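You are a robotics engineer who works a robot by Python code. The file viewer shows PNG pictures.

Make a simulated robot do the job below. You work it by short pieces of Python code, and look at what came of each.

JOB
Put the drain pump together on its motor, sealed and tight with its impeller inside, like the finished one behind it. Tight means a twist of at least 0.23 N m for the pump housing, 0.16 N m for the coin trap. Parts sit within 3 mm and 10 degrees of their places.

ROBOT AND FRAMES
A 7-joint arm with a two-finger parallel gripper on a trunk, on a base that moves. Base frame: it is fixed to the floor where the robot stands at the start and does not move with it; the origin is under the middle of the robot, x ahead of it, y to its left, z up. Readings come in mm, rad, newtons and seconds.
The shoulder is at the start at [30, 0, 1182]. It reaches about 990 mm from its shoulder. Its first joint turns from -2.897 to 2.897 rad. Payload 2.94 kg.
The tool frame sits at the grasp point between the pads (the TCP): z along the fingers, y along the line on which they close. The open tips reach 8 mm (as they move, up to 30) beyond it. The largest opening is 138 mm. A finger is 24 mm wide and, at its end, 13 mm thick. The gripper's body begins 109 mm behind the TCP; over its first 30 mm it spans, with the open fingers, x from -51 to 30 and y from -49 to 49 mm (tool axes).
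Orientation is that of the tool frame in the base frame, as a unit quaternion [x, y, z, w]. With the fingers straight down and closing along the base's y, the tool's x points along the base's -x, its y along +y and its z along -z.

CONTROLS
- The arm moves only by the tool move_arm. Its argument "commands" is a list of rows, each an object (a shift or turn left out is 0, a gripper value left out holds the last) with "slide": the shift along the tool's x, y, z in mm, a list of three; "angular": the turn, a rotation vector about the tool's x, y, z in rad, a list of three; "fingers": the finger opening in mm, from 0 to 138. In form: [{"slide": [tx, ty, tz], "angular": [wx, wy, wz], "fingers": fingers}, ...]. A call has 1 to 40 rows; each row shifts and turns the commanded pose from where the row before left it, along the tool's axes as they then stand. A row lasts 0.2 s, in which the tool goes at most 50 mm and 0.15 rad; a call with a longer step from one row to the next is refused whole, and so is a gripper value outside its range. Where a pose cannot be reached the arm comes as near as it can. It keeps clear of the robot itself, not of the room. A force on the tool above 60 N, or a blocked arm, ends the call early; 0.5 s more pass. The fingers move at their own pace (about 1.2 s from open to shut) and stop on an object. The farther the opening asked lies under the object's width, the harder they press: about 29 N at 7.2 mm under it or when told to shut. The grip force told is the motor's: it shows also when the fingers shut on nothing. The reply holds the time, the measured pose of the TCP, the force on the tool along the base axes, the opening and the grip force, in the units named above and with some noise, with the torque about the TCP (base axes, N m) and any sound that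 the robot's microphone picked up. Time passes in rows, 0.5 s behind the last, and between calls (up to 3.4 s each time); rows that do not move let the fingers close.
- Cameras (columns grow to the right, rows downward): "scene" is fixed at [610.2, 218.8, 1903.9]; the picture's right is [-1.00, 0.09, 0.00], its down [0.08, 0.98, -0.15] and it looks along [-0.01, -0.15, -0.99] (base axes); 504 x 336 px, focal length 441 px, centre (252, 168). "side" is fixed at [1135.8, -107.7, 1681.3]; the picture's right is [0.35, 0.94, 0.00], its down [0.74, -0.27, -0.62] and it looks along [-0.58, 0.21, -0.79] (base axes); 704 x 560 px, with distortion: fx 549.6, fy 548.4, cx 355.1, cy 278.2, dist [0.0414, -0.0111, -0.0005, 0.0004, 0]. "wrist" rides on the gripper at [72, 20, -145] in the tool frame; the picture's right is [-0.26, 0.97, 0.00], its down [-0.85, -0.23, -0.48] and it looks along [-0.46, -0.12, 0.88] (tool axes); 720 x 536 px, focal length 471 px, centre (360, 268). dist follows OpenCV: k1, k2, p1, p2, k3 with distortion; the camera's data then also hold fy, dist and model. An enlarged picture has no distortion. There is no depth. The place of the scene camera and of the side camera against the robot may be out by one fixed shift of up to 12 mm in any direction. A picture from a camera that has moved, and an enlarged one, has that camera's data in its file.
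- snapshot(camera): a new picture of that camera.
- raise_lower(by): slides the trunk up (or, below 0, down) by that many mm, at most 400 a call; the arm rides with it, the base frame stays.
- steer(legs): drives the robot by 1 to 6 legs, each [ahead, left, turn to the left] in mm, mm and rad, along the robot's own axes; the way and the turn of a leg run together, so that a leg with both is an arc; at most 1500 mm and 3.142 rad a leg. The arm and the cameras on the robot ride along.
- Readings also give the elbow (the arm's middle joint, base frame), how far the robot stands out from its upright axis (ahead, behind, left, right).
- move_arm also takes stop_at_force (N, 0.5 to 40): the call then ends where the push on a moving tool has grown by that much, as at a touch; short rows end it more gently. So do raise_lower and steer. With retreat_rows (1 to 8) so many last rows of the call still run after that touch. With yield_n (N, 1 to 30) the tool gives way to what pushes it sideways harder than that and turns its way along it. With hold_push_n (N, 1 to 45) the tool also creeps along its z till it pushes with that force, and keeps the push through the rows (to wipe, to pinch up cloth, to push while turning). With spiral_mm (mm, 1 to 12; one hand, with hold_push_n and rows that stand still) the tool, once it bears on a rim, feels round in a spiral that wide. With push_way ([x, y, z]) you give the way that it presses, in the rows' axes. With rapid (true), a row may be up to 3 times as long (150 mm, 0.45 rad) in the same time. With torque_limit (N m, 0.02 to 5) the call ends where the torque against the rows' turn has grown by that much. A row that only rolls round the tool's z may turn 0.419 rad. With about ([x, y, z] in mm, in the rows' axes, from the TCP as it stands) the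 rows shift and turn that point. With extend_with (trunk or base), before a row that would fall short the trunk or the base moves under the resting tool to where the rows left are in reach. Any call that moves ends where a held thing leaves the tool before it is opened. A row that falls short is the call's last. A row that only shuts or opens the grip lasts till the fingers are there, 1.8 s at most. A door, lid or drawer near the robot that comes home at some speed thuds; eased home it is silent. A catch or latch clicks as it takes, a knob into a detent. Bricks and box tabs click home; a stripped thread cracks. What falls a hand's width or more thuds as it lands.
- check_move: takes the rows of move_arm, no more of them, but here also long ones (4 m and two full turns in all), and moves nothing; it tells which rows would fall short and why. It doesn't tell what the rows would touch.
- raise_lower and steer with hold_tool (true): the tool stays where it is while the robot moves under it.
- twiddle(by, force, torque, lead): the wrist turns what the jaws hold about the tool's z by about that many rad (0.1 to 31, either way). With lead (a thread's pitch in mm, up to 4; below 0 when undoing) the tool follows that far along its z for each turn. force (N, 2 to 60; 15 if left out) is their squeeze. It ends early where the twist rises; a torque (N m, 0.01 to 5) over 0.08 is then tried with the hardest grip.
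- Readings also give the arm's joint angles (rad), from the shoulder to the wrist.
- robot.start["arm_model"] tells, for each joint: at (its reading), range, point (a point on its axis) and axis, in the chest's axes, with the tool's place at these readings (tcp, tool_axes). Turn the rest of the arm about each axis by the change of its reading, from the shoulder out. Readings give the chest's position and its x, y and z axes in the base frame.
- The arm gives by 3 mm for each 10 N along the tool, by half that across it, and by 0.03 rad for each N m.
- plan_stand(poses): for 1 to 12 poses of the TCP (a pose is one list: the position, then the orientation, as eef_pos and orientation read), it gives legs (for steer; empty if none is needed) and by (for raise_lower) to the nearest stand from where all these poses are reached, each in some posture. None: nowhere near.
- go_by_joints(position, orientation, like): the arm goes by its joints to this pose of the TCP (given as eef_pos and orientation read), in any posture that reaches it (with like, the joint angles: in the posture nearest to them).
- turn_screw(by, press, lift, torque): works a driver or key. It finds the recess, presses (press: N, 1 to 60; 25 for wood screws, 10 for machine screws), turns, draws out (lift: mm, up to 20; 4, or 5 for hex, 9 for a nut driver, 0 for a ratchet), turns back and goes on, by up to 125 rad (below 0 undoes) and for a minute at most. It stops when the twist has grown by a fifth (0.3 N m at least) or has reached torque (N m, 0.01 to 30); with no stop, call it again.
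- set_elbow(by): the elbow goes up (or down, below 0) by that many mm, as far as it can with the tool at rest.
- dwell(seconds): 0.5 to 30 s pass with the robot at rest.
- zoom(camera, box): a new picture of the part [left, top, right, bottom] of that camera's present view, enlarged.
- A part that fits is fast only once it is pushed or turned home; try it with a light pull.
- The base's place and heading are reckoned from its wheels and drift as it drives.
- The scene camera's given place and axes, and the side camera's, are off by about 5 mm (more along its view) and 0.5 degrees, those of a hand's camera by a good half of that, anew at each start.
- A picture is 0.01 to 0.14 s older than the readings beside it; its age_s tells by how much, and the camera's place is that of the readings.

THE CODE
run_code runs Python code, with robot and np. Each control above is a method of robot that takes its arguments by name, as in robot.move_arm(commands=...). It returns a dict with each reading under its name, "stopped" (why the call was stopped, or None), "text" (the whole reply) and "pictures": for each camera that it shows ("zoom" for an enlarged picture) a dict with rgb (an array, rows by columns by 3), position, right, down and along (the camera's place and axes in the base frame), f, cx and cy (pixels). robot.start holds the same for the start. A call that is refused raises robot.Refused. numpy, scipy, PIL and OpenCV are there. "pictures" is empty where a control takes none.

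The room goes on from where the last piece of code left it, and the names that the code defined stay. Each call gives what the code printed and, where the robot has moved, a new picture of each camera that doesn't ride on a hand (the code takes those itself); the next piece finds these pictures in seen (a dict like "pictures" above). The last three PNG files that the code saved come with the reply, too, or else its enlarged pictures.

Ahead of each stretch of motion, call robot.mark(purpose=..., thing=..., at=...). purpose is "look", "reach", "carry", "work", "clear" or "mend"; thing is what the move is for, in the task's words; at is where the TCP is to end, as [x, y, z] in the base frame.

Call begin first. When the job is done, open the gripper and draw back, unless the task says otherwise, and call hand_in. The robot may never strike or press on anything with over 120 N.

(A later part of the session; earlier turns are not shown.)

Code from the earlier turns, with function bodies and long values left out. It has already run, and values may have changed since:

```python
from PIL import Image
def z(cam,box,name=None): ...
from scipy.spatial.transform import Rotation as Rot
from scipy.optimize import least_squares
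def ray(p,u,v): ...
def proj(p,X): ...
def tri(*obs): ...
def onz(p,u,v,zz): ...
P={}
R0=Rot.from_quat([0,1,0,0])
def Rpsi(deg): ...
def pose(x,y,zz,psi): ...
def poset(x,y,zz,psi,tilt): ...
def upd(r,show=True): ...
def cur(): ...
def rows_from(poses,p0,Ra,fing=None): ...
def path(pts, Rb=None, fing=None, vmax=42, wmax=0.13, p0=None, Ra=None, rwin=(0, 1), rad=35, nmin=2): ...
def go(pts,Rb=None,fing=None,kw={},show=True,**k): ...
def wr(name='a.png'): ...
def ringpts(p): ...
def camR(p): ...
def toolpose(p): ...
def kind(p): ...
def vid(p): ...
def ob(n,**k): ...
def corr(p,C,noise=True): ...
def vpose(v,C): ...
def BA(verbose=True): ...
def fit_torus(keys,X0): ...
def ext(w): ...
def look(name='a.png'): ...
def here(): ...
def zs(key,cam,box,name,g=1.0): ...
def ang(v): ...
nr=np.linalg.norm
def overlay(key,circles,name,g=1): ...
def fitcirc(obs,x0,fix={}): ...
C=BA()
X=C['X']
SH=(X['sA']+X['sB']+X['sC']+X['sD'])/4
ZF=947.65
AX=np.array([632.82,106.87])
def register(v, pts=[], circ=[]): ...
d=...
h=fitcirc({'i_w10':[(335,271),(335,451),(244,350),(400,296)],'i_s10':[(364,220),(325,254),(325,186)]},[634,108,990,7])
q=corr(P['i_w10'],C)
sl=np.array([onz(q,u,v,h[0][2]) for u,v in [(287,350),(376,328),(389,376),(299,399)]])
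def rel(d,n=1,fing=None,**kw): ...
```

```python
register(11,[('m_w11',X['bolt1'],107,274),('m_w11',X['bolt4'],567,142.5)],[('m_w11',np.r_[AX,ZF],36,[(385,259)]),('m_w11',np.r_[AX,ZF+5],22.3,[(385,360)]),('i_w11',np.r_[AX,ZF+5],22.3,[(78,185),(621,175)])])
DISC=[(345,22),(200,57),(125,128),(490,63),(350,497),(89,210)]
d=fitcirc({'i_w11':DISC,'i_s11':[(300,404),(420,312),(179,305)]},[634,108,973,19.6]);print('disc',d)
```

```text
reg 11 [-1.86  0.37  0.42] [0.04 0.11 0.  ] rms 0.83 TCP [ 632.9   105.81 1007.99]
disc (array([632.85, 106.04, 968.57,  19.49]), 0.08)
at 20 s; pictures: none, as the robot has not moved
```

```python
robot.mark(purpose='work',thing='impeller',at=[AX[0],AX[1],995])
r=upd(robot.move_arm(commands=rel([0,0.6,-0.4])+rel([0,0,-3],3)+rel([0,0,-10],6),stop_at_force=6))
W12=look(None)
zs('m_w12','wrist',[230,30,480,217],None);zs('i_w12','wrist',[300,170,430,267],'c.png');zs('i_s12','side',[340,255,410,311],None)
overlay('m_w12',[([*AX,ZF],36),([*AX,ZF+5],22.3),(X['bolt1'],4),(X['bolt4'],4)],'a.png')
overlay('i_s12',[([*AX,ZF+5+3],19.5)],'b.png')
```

```text
time: 22.3
eef_pos: [631.8, 105.7, 995.0]
orientation: [-0.062, 0.998, 0.0, -0.003]
force: [0.1, -0.3, 1.4]
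ft_torque: [-0.01, 0.0, -0.03]
gripper_width: 14.1
grasp_force: 26.5
joint angles: [-0.138, 0.461, 0.119, 1.895, -0.073, 0.794, 0.173]
elbow: [372.1, 29.9, 1489.5]
joints allow a turn about the tool's z of: [3.84, -4.014]
trunk travel left (down, up): [-402.0, 52.0]
robot x, y, heading: [152.2, -1.4, -0.001]
stands out: [532.0, 283.0, 283.0, 283.0]
chest position: [153.8, 0.1, 1182.1]
chest axes: [[1.0, -0.0012, 0.0001], [0.0012, 1.0, 0.0], [-0.0001, 0.0, 1.0]]
view 12 cam-tool [632.78 106.09 995.47] eef [631.8, 105.7, 995.0] rot [ 6.89  0.18 -0.  ] [ 7.11  0.34 -0.02]
at 22 s; pictures: scene, side, c.png, a.png, b.png
```

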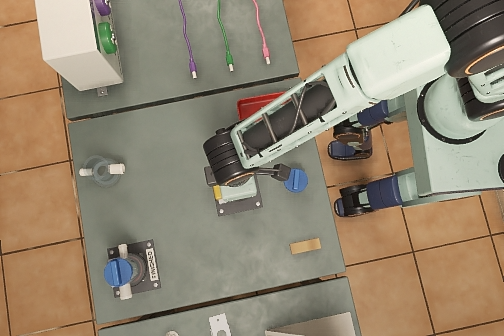

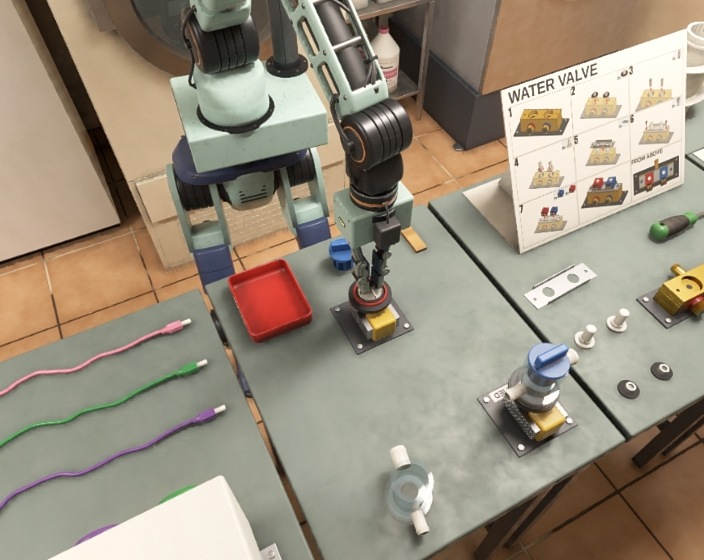

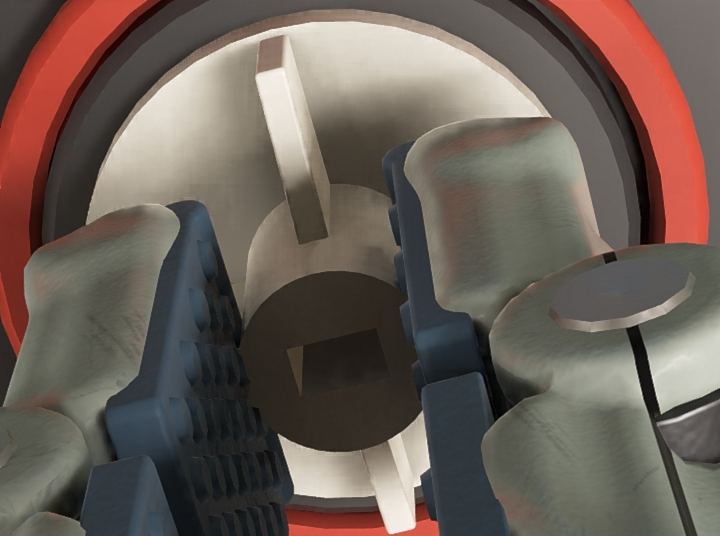

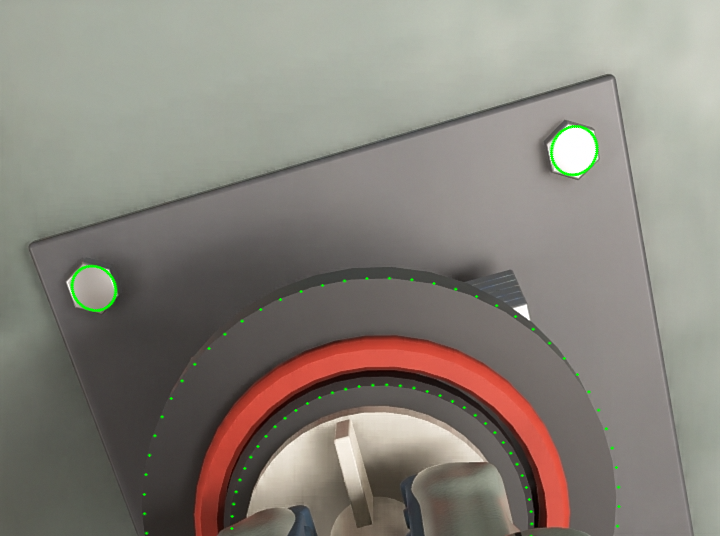

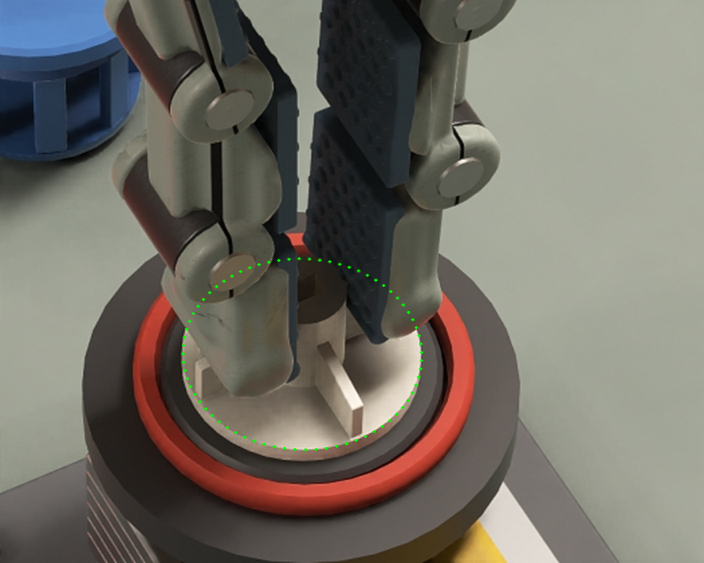

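```python
robot.mark(purpose='work',thing='impeller',at=[AX[0],AX[1],995])
r=upd(robot.move_arm(commands=[{}]*4,hold_push_n=18))
```

```text
time: 23.3
eef_pos: [631.7, 105.8, 994.8]
orientation: [-0.061, 0.998, 0.0, 0.002]
force: [-3.8, 0.0, 19.2]
mean force: [-1.81, -0.56, 14.31]
ft_torque: [-0.02, 0.08, 0.01]
gripper_width: 14.1
grasp_force: 26.0
joint angles: [-0.14, 0.464, 0.119, 1.894, -0.075, 0.789, 0.175]
elbow: [371.5, 29.8, 1487.4]
joints allow a turn about the tool's z of: [3.84, -4.014]
trunk travel left (down, up): [-402.0, 52.0]
robot x, y, heading: [152.2, -1.4, -0.001]
stands out: [531.0, 283.0, 283.0, 283.0]
chest position: [151.4, 0.4, 1182.6]
chest axes: [[1.0, -0.0013, 0.0017], [0.0013, 1.0, 0.0004], [-0.0017, -0.0004, 1.0]]
at 23 s; pictures: scene, side
```

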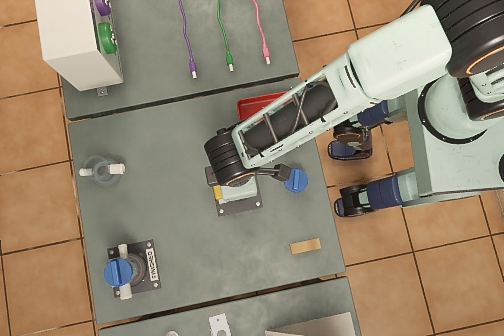

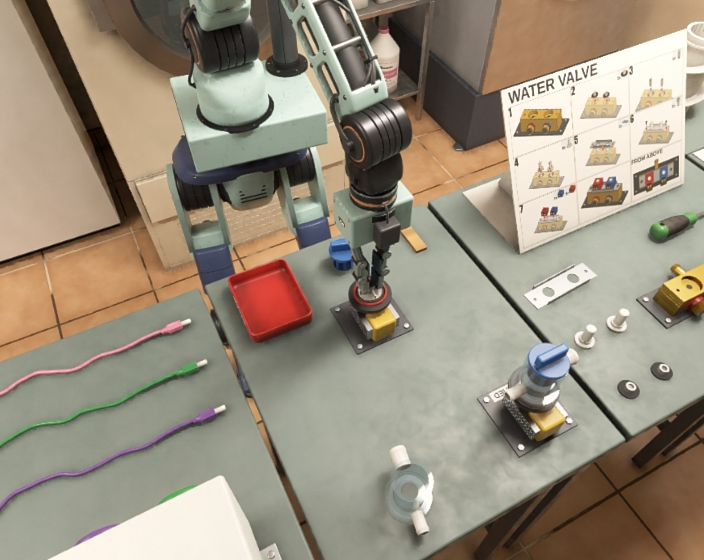

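```python
robot.mark(purpose='work',thing='impeller',at=[AX[0],AX[1],996])
r=upd(robot.move_arm(commands=[{'slide':[0,0,-1.5]}]))
```

```text
time: 23.8
eef_pos: [631.8, 105.8, 994.8]
orientation: [-0.061, 0.998, 0.0, 0.001]
force: [-0.8, 1.2, 14.0]
ft_torque: [0.02, 0.05, -0.04]
gripper_width: 14.1
grasp_force: 26.0
joint angles: [-0.138, 0.463, 0.119, 1.895, -0.073, 0.789, 0.173]
elbow: [371.2, 33.2, 1488.0]
joints allow a turn about the tool's z of: [3.84, -4.014]
trunk travel left (down, up): [-402.0, 51.0]
robot x, y, heading: [152.2, -1.4, -0.001]
stands out: [531.0, 283.0, 283.0, 283.0]
chest position: [151.7, 0.6, 1182.4]
chest axes: [[1.0, -0.0012, 0.0014], [0.0012, 1.0, 0.0002], [-0.0014, -0.0002, 1.0]]
at 24 s; pictures: scene, side
```

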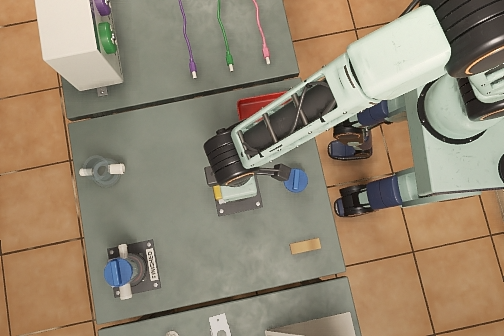

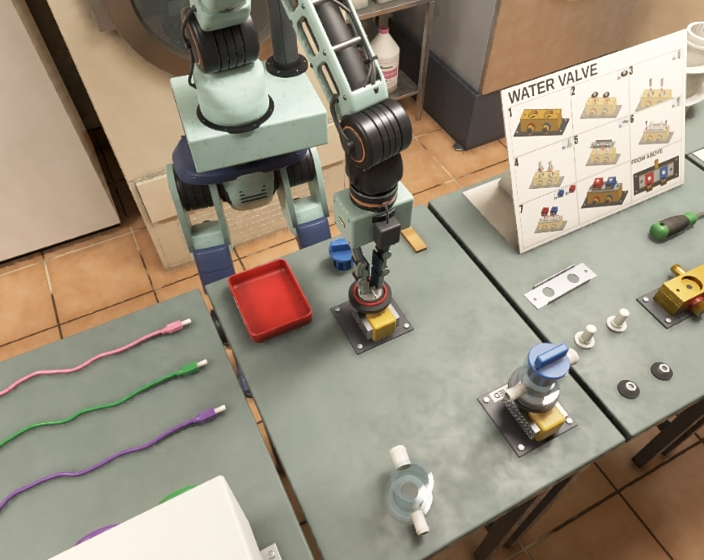

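```python
r=upd(robot.move_arm(commands=[{'slide':[0,0,-3]},{'slide':[0,0,-2.3]},{},{},{}]))
zs('i_s13','side',[340,255,410,311],None);overlay('i_s13',[([*AX,ZF+5+3],19.5)],'b.png')
```

```text
time: 24.9
eef_pos: [631.8, 105.7, 994.9]
orientation: [-0.061, 0.998, 0.0, -0.001]
force: [0.3, 2.6, 2.2]
mean force: [-0.08, 1.97, 1.81]
ft_torque: [0.02, -0.05, -0.02]
gripper_width: 14.1
grasp_force: 26.3
joint angles: [-0.134, 0.461, 0.119, 1.897, -0.072, 0.789, 0.169]
elbow: [370.6, 32.2, 1489.2]
joints allow a turn about the tool's z of: [3.84, -4.014]
trunk travel left (down, up): [-402.0, 51.0]
robot x, y, heading: [152.2, -1.4, -0.001]
stands out: [531.0, 283.0, 283.0, 283.0]
chest position: [153.3, 1.5, 1181.7]
chest axes: [[1.0, -0.0012, 0.0002], [0.0012, 1.0, -0.0002], [-0.0002, 0.0002, 1.0]]
at 25 s; pictures: scene, side, b.png
```

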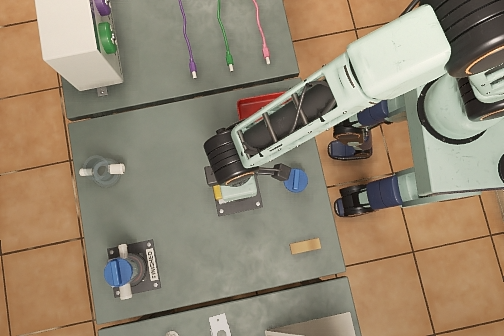

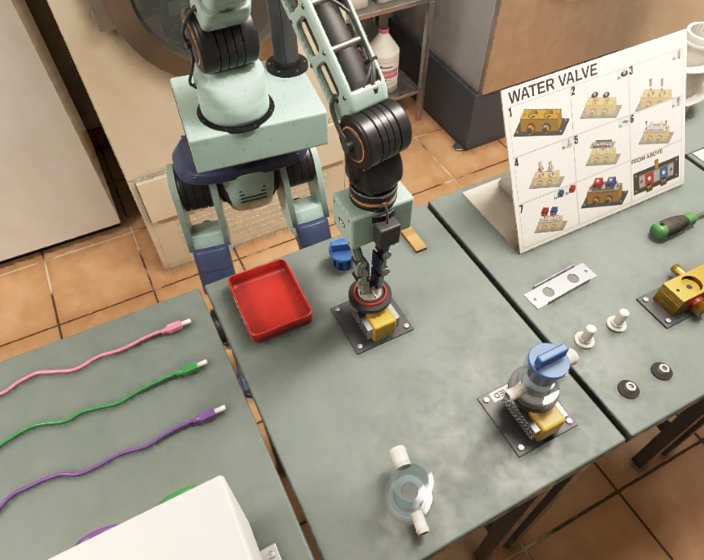

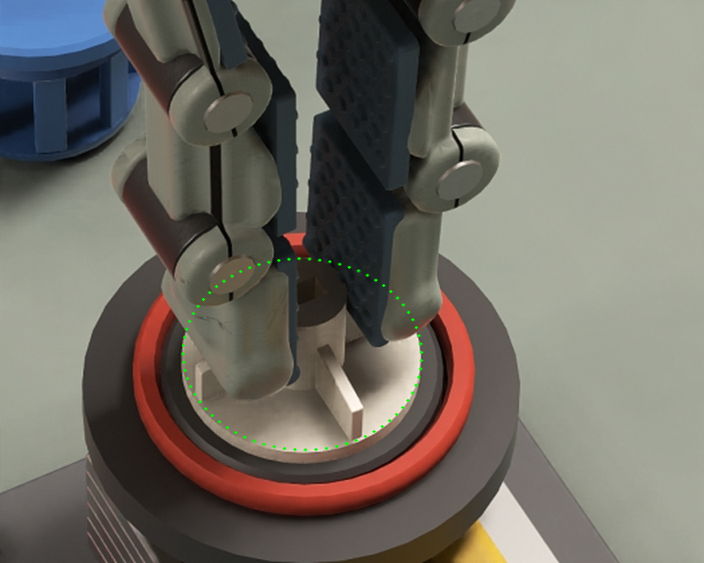

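```python
r=upd(robot.move_arm(commands=[{'slide':[0,0,-2.2]},{},{},{}]))
zs('i_s14','side',[340,255,410,311],None);overlay('i_s14',[([*AX,ZF+5+3],19.5)],'b.png')
```

```text
time: 25.8
eef_pos: [631.5, 107.0, 996.2]
orientation: [-0.061, 0.998, -0.001, -0.002]
force: [-0.5, 0.8, 0.2]
mean force: [-0.62, 1.05, 0.11]
ft_torque: [0.02, 0.03, 0.01]
gripper_width: 14.1
grasp_force: 25.9
joint angles: [-0.136, 0.459, 0.119, 1.895, -0.073, 0.796, 0.171]
elbow: [369.7, 30.0, 1489.1]
joints allow a turn about the tool's z of: [3.84, -4.014]
trunk travel left (down, up): [-402.0, 51.0]
robot x, y, heading: [152.2, -1.4, -0.001]
stands out: [532.0, 283.0, 283.0, 283.0]
chest position: [153.4, 1.3, 1181.7]
chest axes: [[1.0, -0.0013, 0.0], [0.0013, 1.0, -0.0001], [0.0, 0.0001, 1.0]]
at 26 s; pictures: scene, side, b.png
```

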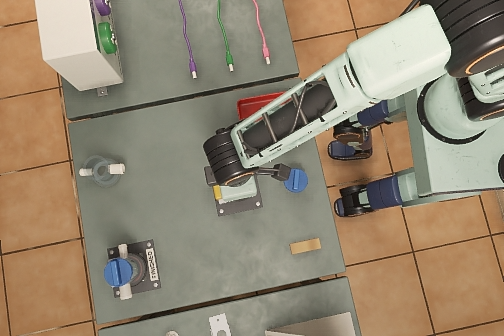

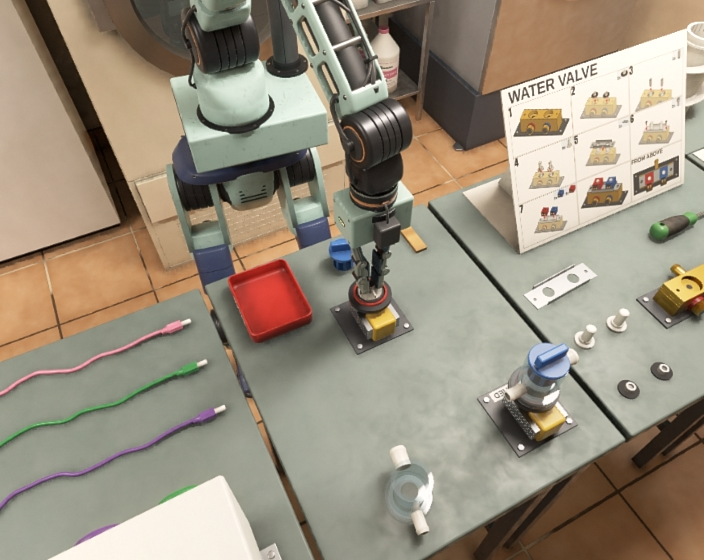

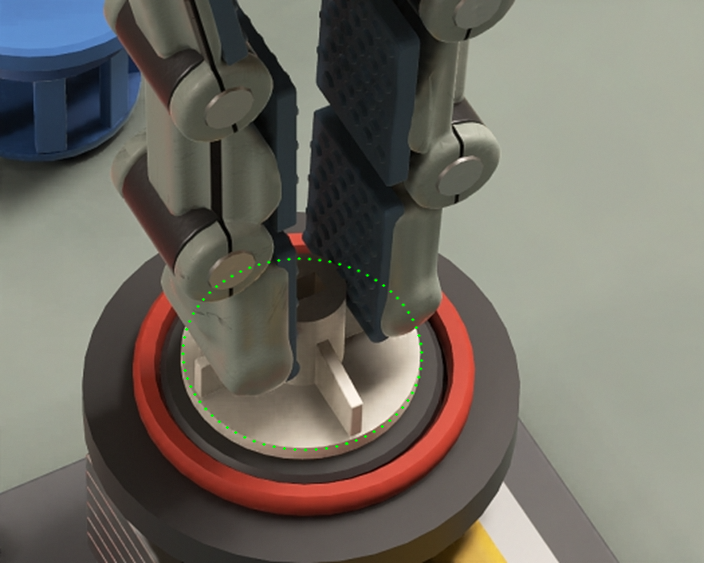

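```python
robot.mark(purpose='work',thing='impeller',at=[AX[0],AX[1],995])
r=upd(robot.move_arm(commands=[{}]*5,hold_push_n=34))
zs('i_s15','side',[340,255,410,311],None);overlay('i_s15',[([*AX,ZF+5+3],19.5)],'b.png');zs('i_w15','wrist',[280,140,450,267],'c.png')
```

```text
time: 27.0
eef_pos: [632.8, 106.2, 994.2]
orientation: [-0.062, 0.998, 0.001, 0.002]
force: [-4.9, -0.9, 34.3]
mean force: [-3.17, -0.59, 22.01]
ft_torque: [-0.07, 0.07, 0.04]
gripper_width: 14.1
grasp_force: 25.6
joint angles: [-0.138, 0.466, 0.117, 1.894, -0.075, 0.782, 0.175]
elbow: [371.0, 32.6, 1484.2]
joints allow a turn about the tool's z of: [3.84, -4.014]
trunk travel left (down, up): [-402.0, 51.0]
robot x, y, heading: [152.2, -1.4, -0.001]
stands out: [531.0, 283.0, 283.0, 283.0]
chest position: [150.8, -0.1, 1182.0]
chest axes: [[1.0, -0.0012, 0.0032], [0.0012, 1.0, 0.0007], [-0.0032, -0.0007, 1.0]]
at 27 s; pictures: scene, side, b.png, c.png
```

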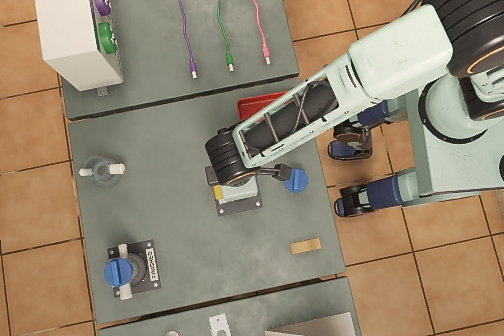

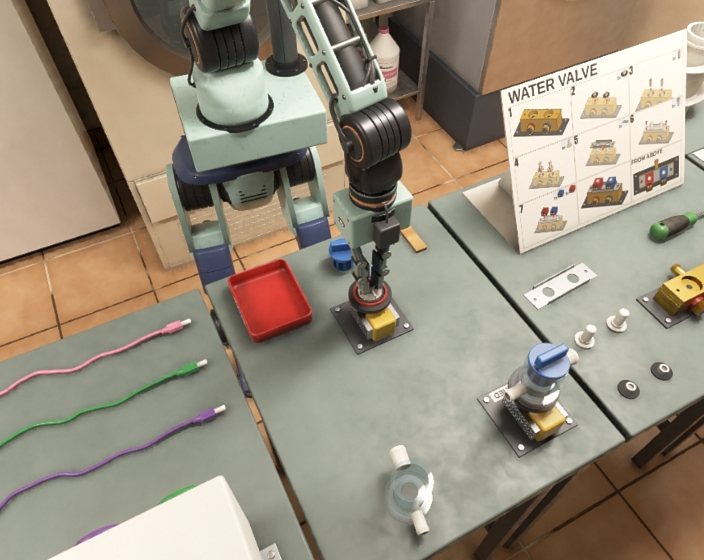

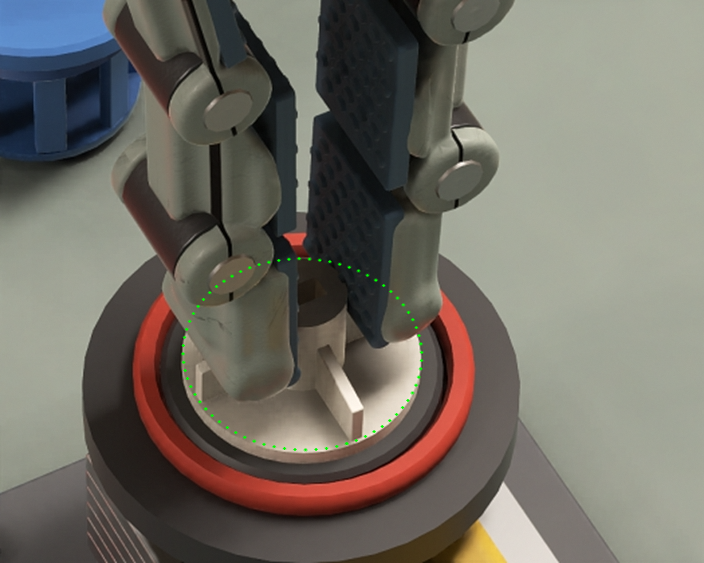

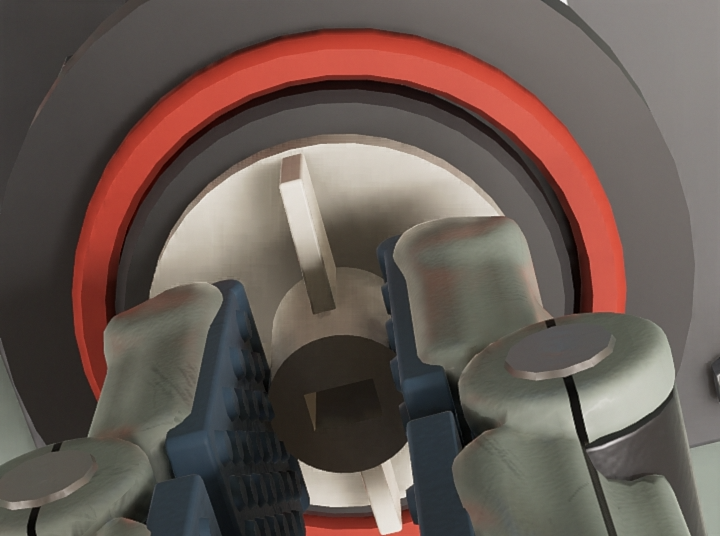

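```python
r=upd(robot.move_arm(commands=[{'slide':[0,0,-5]},{'slide':[0,0,-5]},{'slide':[0,0,-3]},{'slide':[0,0,-1.8]},{},{}]))
zs('i_s16','side',[340,255,410,311],None);overlay('i_s16',[([*AX,ZF+5+3],19.5)],'b.png')
```

```text
time: 28.3
eef_pos: [632.9, 106.2, 994.5]
orientation: [-0.062, 0.998, 0.0, -0.002]
force: [-0.4, 0.5, 0.7]
mean force: [0.3, 0.69, -0.27]
ft_torque: [0.03, 0.01, -0.01]
gripper_width: 14.1
grasp_force: 25.9
joint angles: [-0.138, 0.461, 0.119, 1.895, -0.073, 0.792, 0.171]
elbow: [370.8, 30.5, 1490.6]
joints allow a turn about the tool's z of: [3.84, -4.014]
trunk travel left (down, up): [-402.0, 51.0]
robot x, y, heading: [152.2, -1.4, -0.001]
stands out: [532.0, 283.0, 283.0, 283.0]
chest position: [154.1, -0.2, 1182.1]
chest axes: [[1.0, -0.0013, 0.0], [0.0013, 1.0, -0.0001], [0.0, 0.0001, 1.0]]
at 28 s; pictures: scene, side, b.png
```

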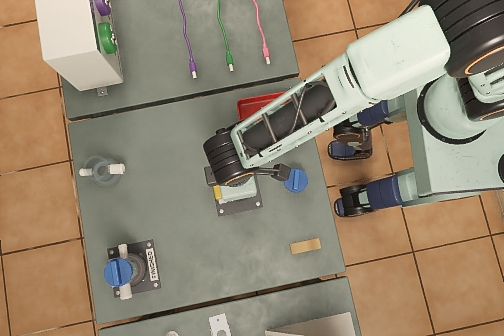

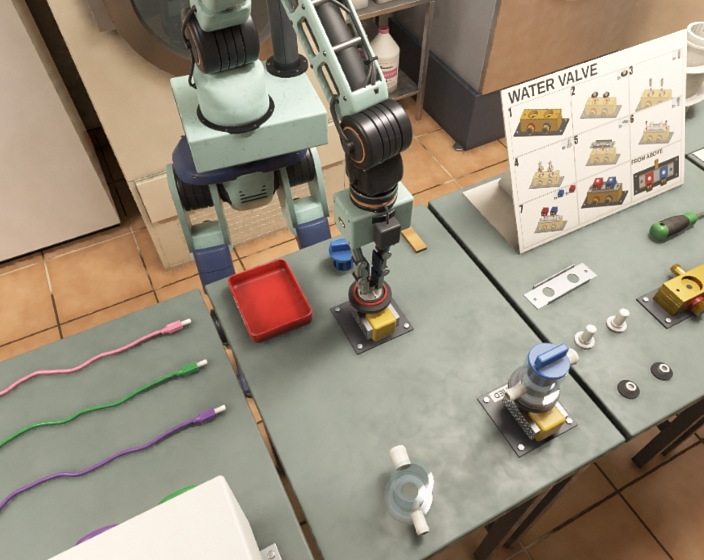

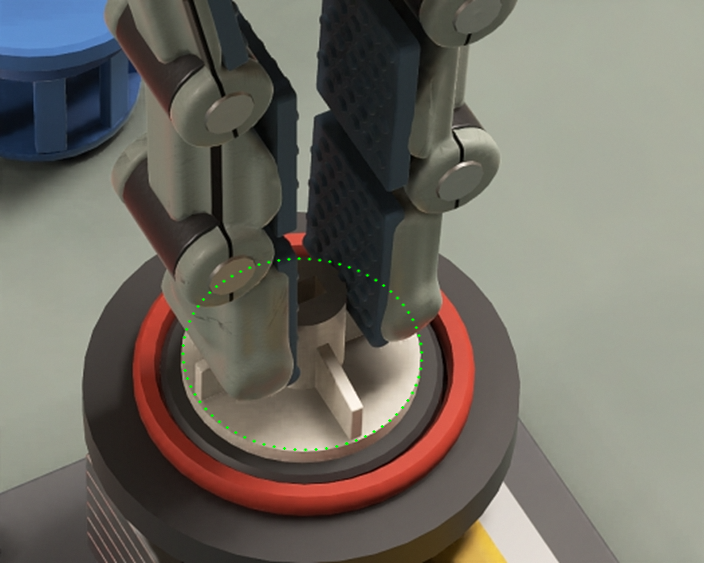

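```python
top=fitcirc({'h_side':[(465,250),(352,361),(238,250),(355,130)],'h_scene':[(212,51),(120,140),(297,135),(205,226)],'h_w1':[(390,530),(545,420),(271,455),(430,342)]},[939,43,955,27]);print('top',top)
print('top inner',fitcirc({'h_side':[(439,245),(352,153)],'h_scene':[(212,71),(140,135)],'h_w1':[(395,511),(514,425),(302,450)]},[939,43,955,21]))
print('bottom',fitcirc({'h_side':[(330,479),(194,345)],'h_scene':[(283,276),(388,185)],'h_w1':[(320,54),(157,180)]},[939,43,880,34],{2:880}))
cs=lambda k:corr(P[k],C)
bn=tri((cs('h_scene'),403,145),(cs('h_w1'),356,160));print('big noz',bn)
sn=tri((cs('h_side'),410,526),(cs('h_scene'),103,169));print('small noz',sn)
print('small root',tri((cs('h_w1'),344,322),(cs('h_scene'),184,167)))
print('noz angle',ang(bn[0]-sn[0]))
print('fin cap',fitcirc({'f_side':[(415,56),(346,120),(455,207),(523,150)],'f_scene':[(188,116),(120,186),(188,255),(257,186)]},[877,267,1028,27]))
fs=tri((cs('f_side'),255,288),(cs('f_scene'),210,48));fb=tri((cs('f_side'),545,112),(cs('f_scene'),229,314));print(fs,fb,ang(fb[0]-fs[0]))
print('fin bar',tri((cs('f_side'),452,98),(cs('f_scene'),172,187)),ang(onz(cs('f_scene'),177,247,1048)-onz(cs('f_scene'),162,127,1048)))
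print('trap cap',fitcirc({'t_w1':[(385,61),(335,483),(166,310),(557,215)],'t_side':[(362,372),(185,243),(539,243)],'t_scene':[(133,162),(350,162)]},[505,105,920,27]))
print('trap bottom',fitcirc({'t_side':[(365,513),(238,440),(495,425)],'t_wr':[(335,89),(196,230)]},[505,105,880,20],{0:505.4,1:105.6}))
print('trap bar',[onz(cs('t_w1'),u,v,942) for u,v in [(249,274),(575,249),(570,305),(247,331)]],ang(onz(cs('t_w1'),572.5,277,942)-onz(cs('t_w1'),248,302.5,942)))
HC=top[0]
overlay('h_w1',[(HC[:3],HC[3]),([*HC[:2],880],34),([*HC[:2],888],34)],'a.png');overlay('h_side',[(HC[:3],HC[3]),([*HC[:2],880],34),([*HC[:2],888],34)],'b.png')
```

```text
top (array([936.93,  45.45, 954.88,  27.39]), 0.26)
top inner (array([936.76,  45.5 , 955.32,  21.29]), 0.17)
bottom (array([937.21,  45.2 , 880.  ,  34.2 ]), 0.19)
big noz (array([884.09,  48.21, 930.14]), [0.36850137771220637, 0.3685013777121423])
small noz (array([990.01,  42.23, 902.09]), [0.05360229065572945, 0.05360229065562129])
small root (array([963.99,  44.05, 900.72]), [0.4310157702824217, 0.4310157702825611])
noz angle 176.76517996277084
fin cap (array([ 875.1 ,  266.68, 1027.68,   26.65]), 0.16)
(array([881.84, 214.18, 968.95]), [0.1311239335142507, 0.13112393351426435]) (array([870.29, 320.27, 998.58]), [0.646594588216017, 0.6465945882159462]) 96.20951499844396
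fin bar (array([ 875.37,  266.  , 1047.92]), [0.16076397442457036, 0.16076397442464097]) 95.12079438382465
trap cap (array([505.38, 105.39, 922.2 ,  25.82]), 0.22)
trap bottom (array([505.4 , 105.6 , 882.38,  19.69]), 0.14)
trap bar [array([498.  ,  85.99, 942.  ]), array([506.  , 126.09, 942.  ]), array([512.48, 124.97, 942.  ]), array([504.66,  84.89, 942.  ])] 78.851410448003
at 28 s; pictures: a.png, b.png
```

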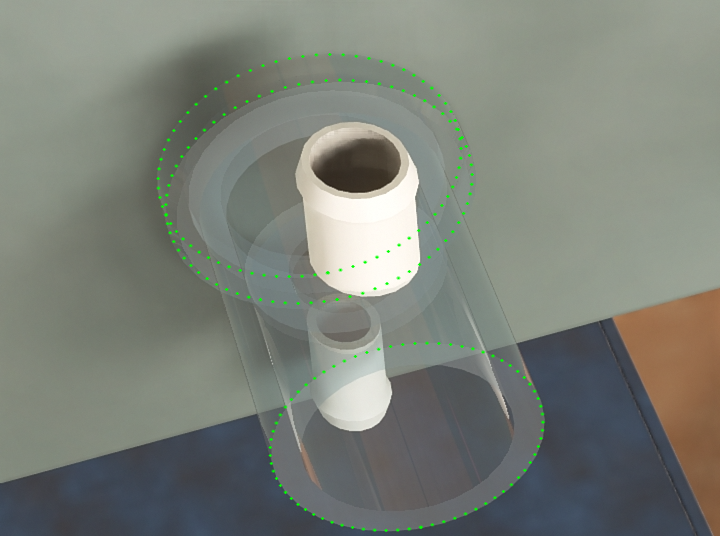

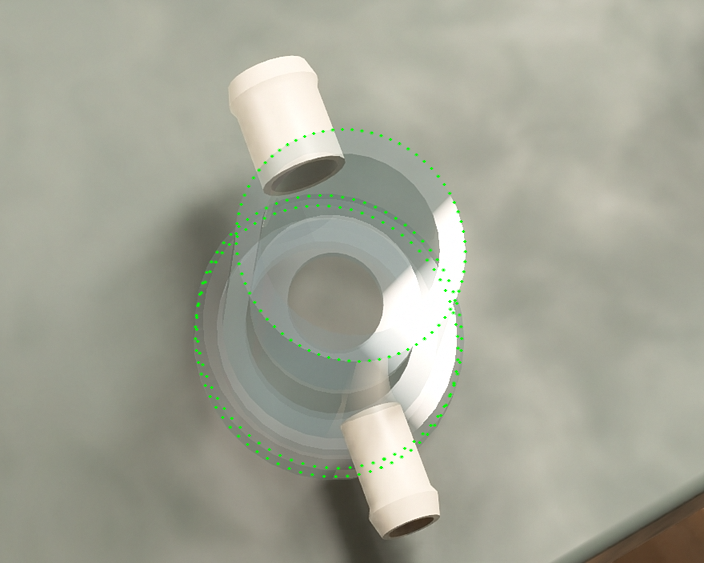

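```python
def Rtilt(psi,t): return Rot.from_euler('z',psi,degrees=True)*Rot.from_euler('y',-t,degrees=True)*R0
h=here()
print(robot.check_move(commands=path([[633,107,1020],[937,45.4,1020],[937,45.4,950]],Rtilt(-3.2,15),76,rwin=(0.1,.7),**h))['text'])
robot.mark(purpose='clear',thing='impeller',at=[AX[0],AX[1],1012])
r=upd(robot.move_arm(commands=[{'fingers':24},{'slide':[0,0,-6]},{'slide':[0,0,-12]}]),False)
robot.mark(purpose='reach',thing='pump housing',at=[937,45.4,1003])
r=go([[700,93,1025],[930,46,1025],[937,45.4,1003]],Rtilt(-3.2,15),76,rwin=(0,.8),rad=50,vmax=40,**here())
W13=look('c.png')
zs('h_w13','wrist',[210,60,530,300],None);zs('h_s13','side',[350,420,490,545],None);zs('i_s17','side',[340,262,410,318],'d.png')
overlay('h_w13',[(HC[:3],HC[3]),([*HC[:2],880],34.2)],'a.png');overlay('h_s13',[(HC[:3],HC[3])],'b.png')
```

```text
every row is in reach
time: 32.3
eef_pos: [937.8, 47.9, 1001.6]
orientation: [0.025, 0.991, -0.001, 0.129]
force: [0.3, 0.0, 0.1]
ft_torque: [0.03, 0.0, -0.01]
gripper_width: 76.1
grasp_force: 0.0
joint angles: [-0.059, 1.108, 0.04, 0.696, -0.072, 1.082, 0.148]
elbow: [522.0, 20.1, 1312.3]
joints allow a turn about the tool's z of: [2.967, -3.316]
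trunk travel left (down, up): [-402.0, 51.0]
robot x, y, heading: [152.2, -1.4, -0.001]
stands out: [804.0, 283.0, 283.0, 283.0]
chest position: [154.0, -0.2, 1182.2]
chest axes: [[1.0, -0.0012, 0.0001], [0.0012, 1.0, -0.0001], [-0.0001, 0.0001, 1.0]]
view 13 cam-tool [ 937.28   48.72 1001.31] eef [937.8, 47.9, 1001.6] rot [ -3.03 -14.9   -0.42] [ -2.96 -14.82  -0.5 ]
at 32 s; pictures: scene, side, d.png, a.png, b.png
```

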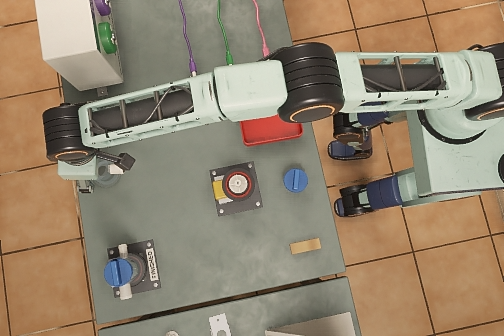

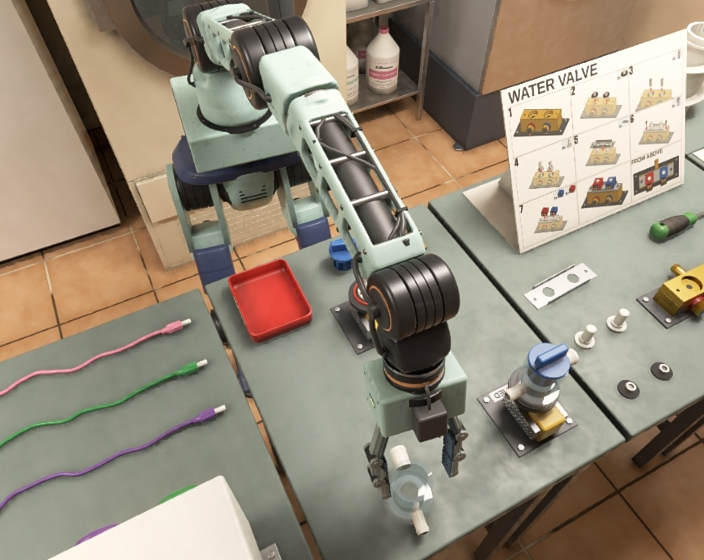

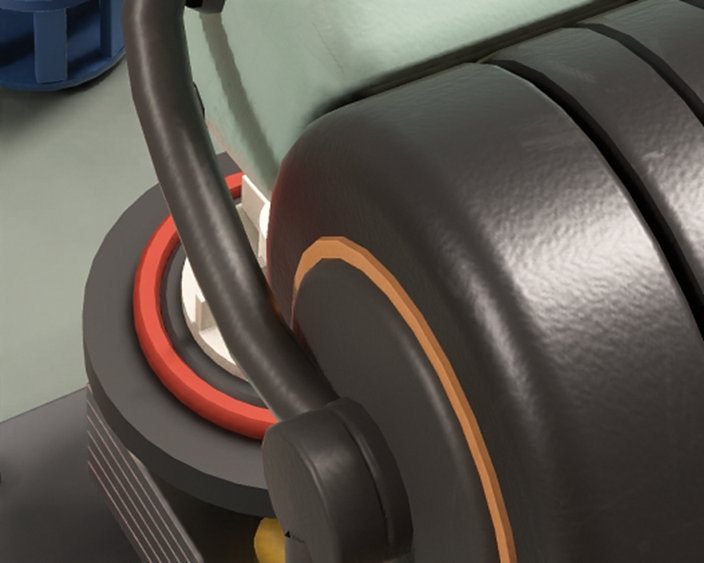

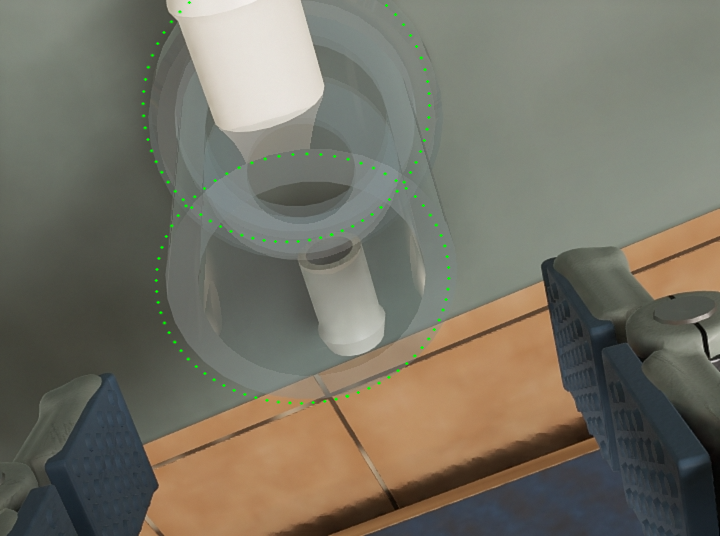

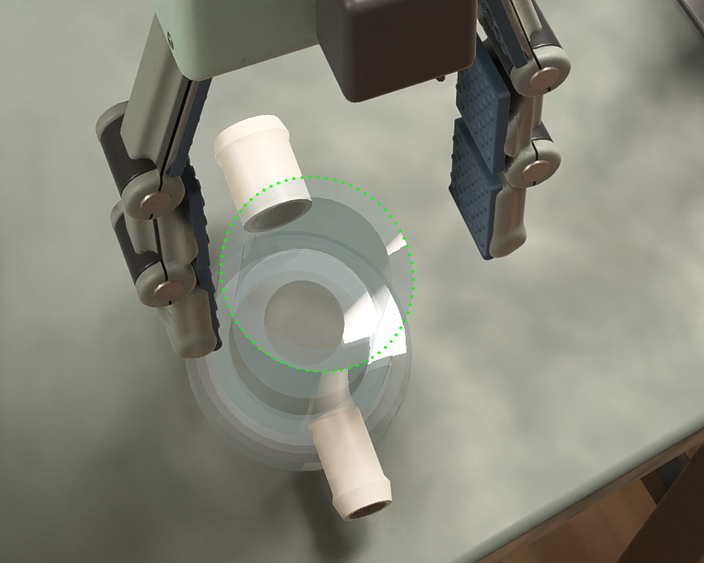

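```python
zs('m_sc13','scene',[210,163,270,203],'a.png')
register(13,[],[('h_w13',HC[:3],27.2,[(166,285),(456,275),(315,149),(310,398)])])
T,Rt=vpose(13,C)
print(proj(cs('h_s13'),[T+Rt@np.array([sx*12,sy*38.5,27]) for sx,sy in ((1,1),(-1,1),(-1,-1))]))
Image.fromarray(W13['rgb']).save('b.png')
```

```text
reg 13 [ 0.27 -1.69  0.38] [-0.03  0.    0.  ] rms 0.7 TCP [ 937.55   47.04 1001.69]
[[449.66 193.92]
 [485.49 265.62]
 [223.19 353.2 ]]
at 32 s; pictures: a.png, b.png
```

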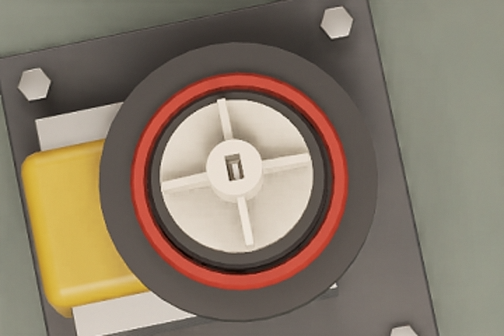

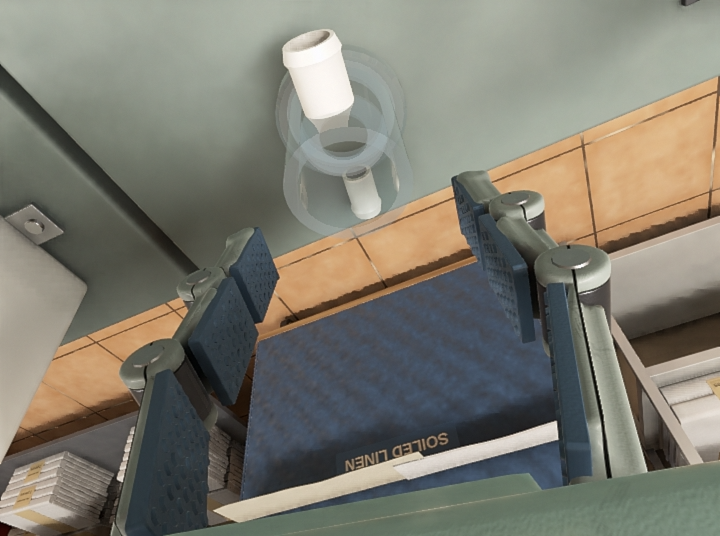

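```python
tgt=np.array([934.0,45.6,951])
robot.mark(purpose='reach',thing='pump housing',at=tgt.tolist())
r=go([tgt+[0,0,28],tgt],Rtilt(-3.2,15),66,p0=T,Ra=Rot.from_matrix(Rt),vmax=20)
W14=look(None)
zs('h_w14','wrist',[190,60,530,370],None);zs('h_s14','side',[350,420,490,545],None)
overlay('h_w14',[(HC[:3],27.2),([*HC[:2],880],34.2)],'a.png');overlay('h_s14',[(HC[:3],HC[3])],'b.png')
```

```text
time: 33.5
eef_pos: [932.8, 46.7, 950.1]
orientation: [0.029, 0.991, -0.005, 0.129]
force: [0.1, -1.1, 0.1]
ft_torque: [-0.01, 0.01, 0.02]
gripper_width: 65.8
grasp_force: 0.0
joint angles: [-0.065, 1.138, 0.03, 0.784, -0.077, 0.967, 0.166]
elbow: [525.1, 22.4, 1300.9]
joints allow a turn about the tool's z of: [3.142, -3.491]
trunk travel left (down, up): [-402.0, 51.0]
robot x, y, heading: [152.2, -1.4, -0.001]
stands out: [800.0, 283.0, 283.0, 283.0]
chest position: [154.2, -0.2, 1182.2]
chest axes: [[1.0, -0.0012, -0.0001], [0.0012, 1.0, 0.0], [0.0001, 0.0, 1.0]]
view 14 cam-tool [933.41  45.52 950.75] eef [932.8, 46.7, 950.1] rot [ -3.51 -14.77  -1.13] [ -3.49 -14.8   -1.03]
at 34 s; pictures: scene, side, a.png, b.png
```

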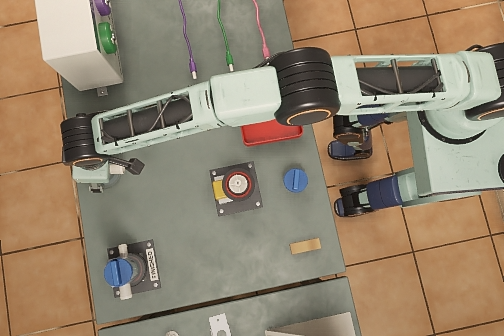

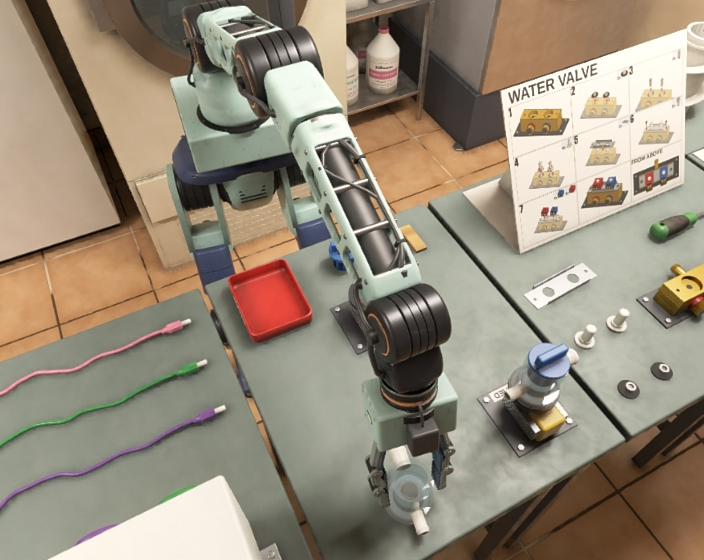

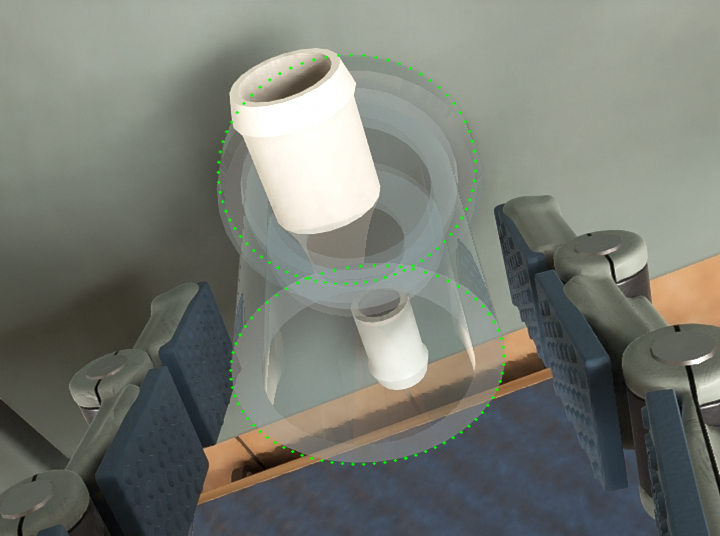

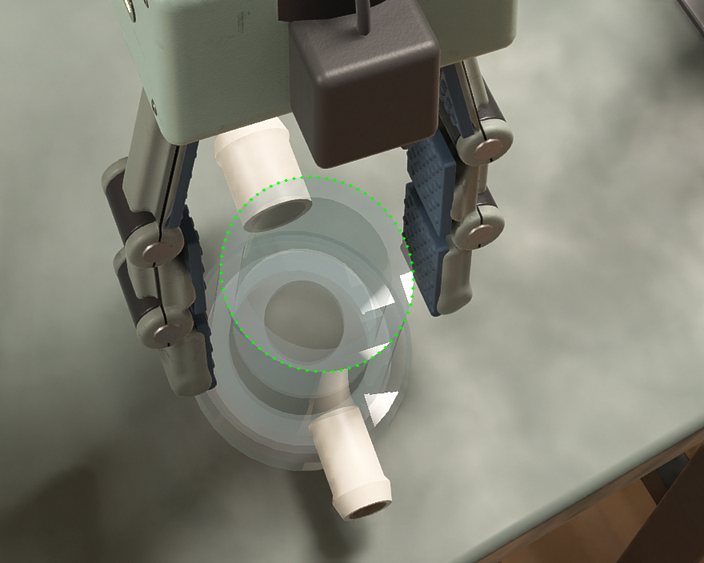

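```python
r=upd(robot.move_arm(commands=[{'fingers':43}]))
W15=look(None)
zs('h_w15','wrist',[190,60,530,370],None);zs('h_s15','side',[350,420,490,545],None)
overlay('h_w15',[(HC[:3],27.2),([*HC[:2],880],34.2)],'a.png');overlay('h_s15',[(HC[:3],HC[3])],'b.png')
```

```text
time: 34.3
eef_pos: [932.8, 46.7, 950.4]
orientation: [0.029, 0.991, -0.005, 0.129]
force: [0.5, 0.4, 0.0]
mean force: [0.06, -0.15, -0.19]
ft_torque: [0.05, -0.02, 0.0]
gripper_width: 54.8
grasp_force: 28.8
joint angles: [-0.065, 1.136, 0.03, 0.784, -0.077, 0.967, 0.166]
elbow: [525.1, 22.4, 1300.9]
joints allow a turn about the tool's z of: [3.142, -3.491]
trunk travel left (down, up): [-402.0, 51.0]
robot x, y, heading: [152.2, -1.4, -0.001]
stands out: [800.0, 283.0, 283.0, 283.0]
chest position: [154.1, -0.2, 1182.2]
chest axes: [[1.0, -0.0012, 0.0], [0.0012, 1.0, 0.0], [0.0, 0.0, 1.0]]
view 15 cam-tool [933.37  45.53 951.07] eef [932.8, 46.7, 950.4] rot [ -3.52 -14.8   -1.07] [ -3.49 -14.8   -1.03]
at 34 s; pictures: scene, side, a.png, b.png
```

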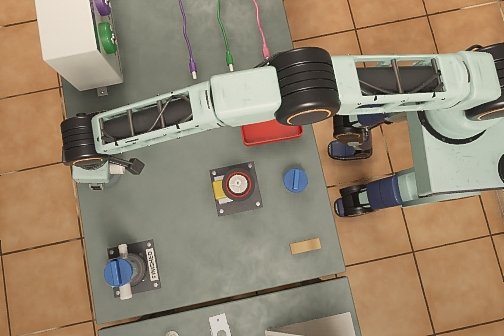

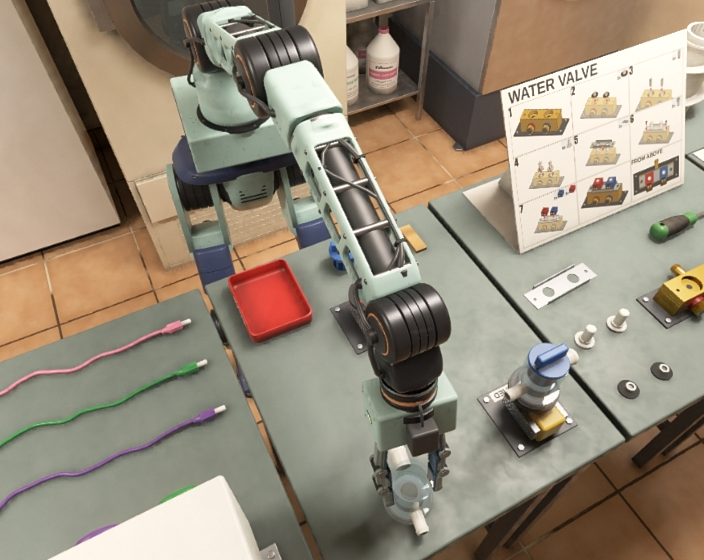

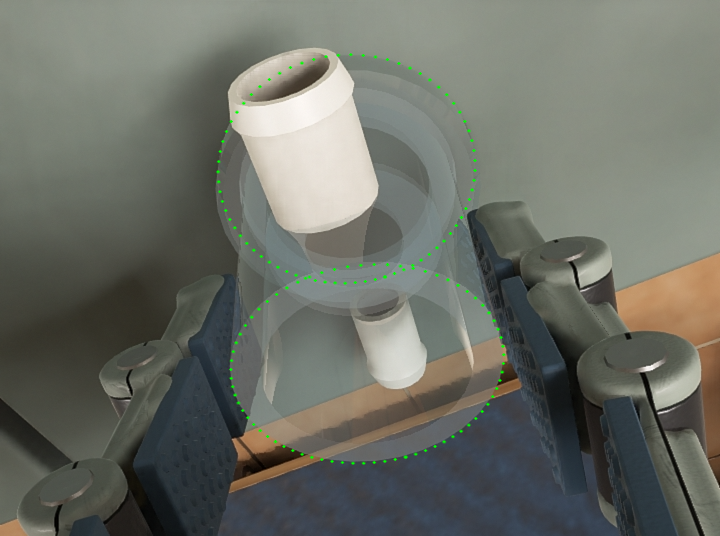

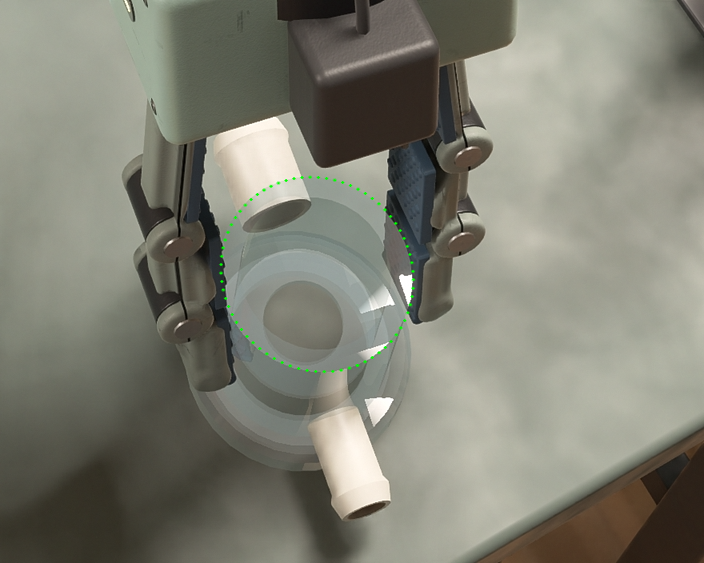

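```python
T15,Rt15=toolpose(W15)
a_t=Rt15.T@np.array([0,0,-1.]);b_t=Rt15.T@(np.array([937.1,45.3,880])-T15);print(a_t,b_t)
Rh=Rot.from_euler('z',10,degrees=True)*Rot.from_matrix(Rt15)
Th=np.r_[AX,ZF]-Rh.apply(b_t);print(Th)
robot.mark(purpose='carry',thing='pump housing',at=Th.tolist())
r=go([[930,46,1000],[820,70,1060],[Th[0],Th[1],1060],Th+[0,0,24]],Rh,None,rad=50,vmax=36,rwin=(.1,.9),p0=T15,Ra=Rot.from_matrix(Rt15))
W16=look('c.png')
zs('h_w16','wrist',[190,0,530,370],None);zs('h_s16','side',[325,215,435,325],None)
T,Rt=toolpose(W16);hb=T+Rt@b_t;print(hb,Rt@a_t)
overlay('h_w16',[(hb,34.2),(hb+[0,0,75],27.2),([*AX,ZF],36),(X['bolt1'],4),(X['bolt4'],4)],'a.png');overlay('h_s16',[(hb,34.2),(hb+[0,0,75],27.2)],'b.png')
```

```text
[0.26 0.   0.97] [14.58  0.21 69.66]
[ 629.11  106.45 1018.72]
time: 37.4
eef_pos: [626.1, 106.1, 1044.5]
orientation: [-0.057, 0.99, 0.004, 0.127]
force: [-0.7, 0.0, -1.2]
ft_torque: [-0.04, 0.0, -0.01]
gripper_width: 54.8
grasp_force: 28.8
joint angles: [-0.188, 0.223, 0.082, 2.119, -0.119, 0.55, 0.244]
elbow: [292.8, 26.0, 1524.4]
joints allow a turn about the tool's z of: [3.84, -4.014]
trunk travel left (down, up): [-402.0, 51.0]
robot x, y, heading: [152.2, -1.4, -0.001]
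stands out: [497.0, 283.0, 283.0, 283.0]
chest position: [154.0, -0.2, 1182.2]
chest axes: [[1.0, -0.0012, 0.0002], [0.0012, 1.0, 0.0], [-0.0002, 0.0, 1.0]]
view 16 cam-tool [ 627.24  106.83 1043.92] eef [626.1, 106.1, 1044.5] rot [  6.64 -14.82   1.3 ] [  6.76 -14.54   1.33]
[631.03 106.96 972.85] [ 0. -0. -1.]
at 37 s; pictures: scene, side, c.png, a.png, b.png
```

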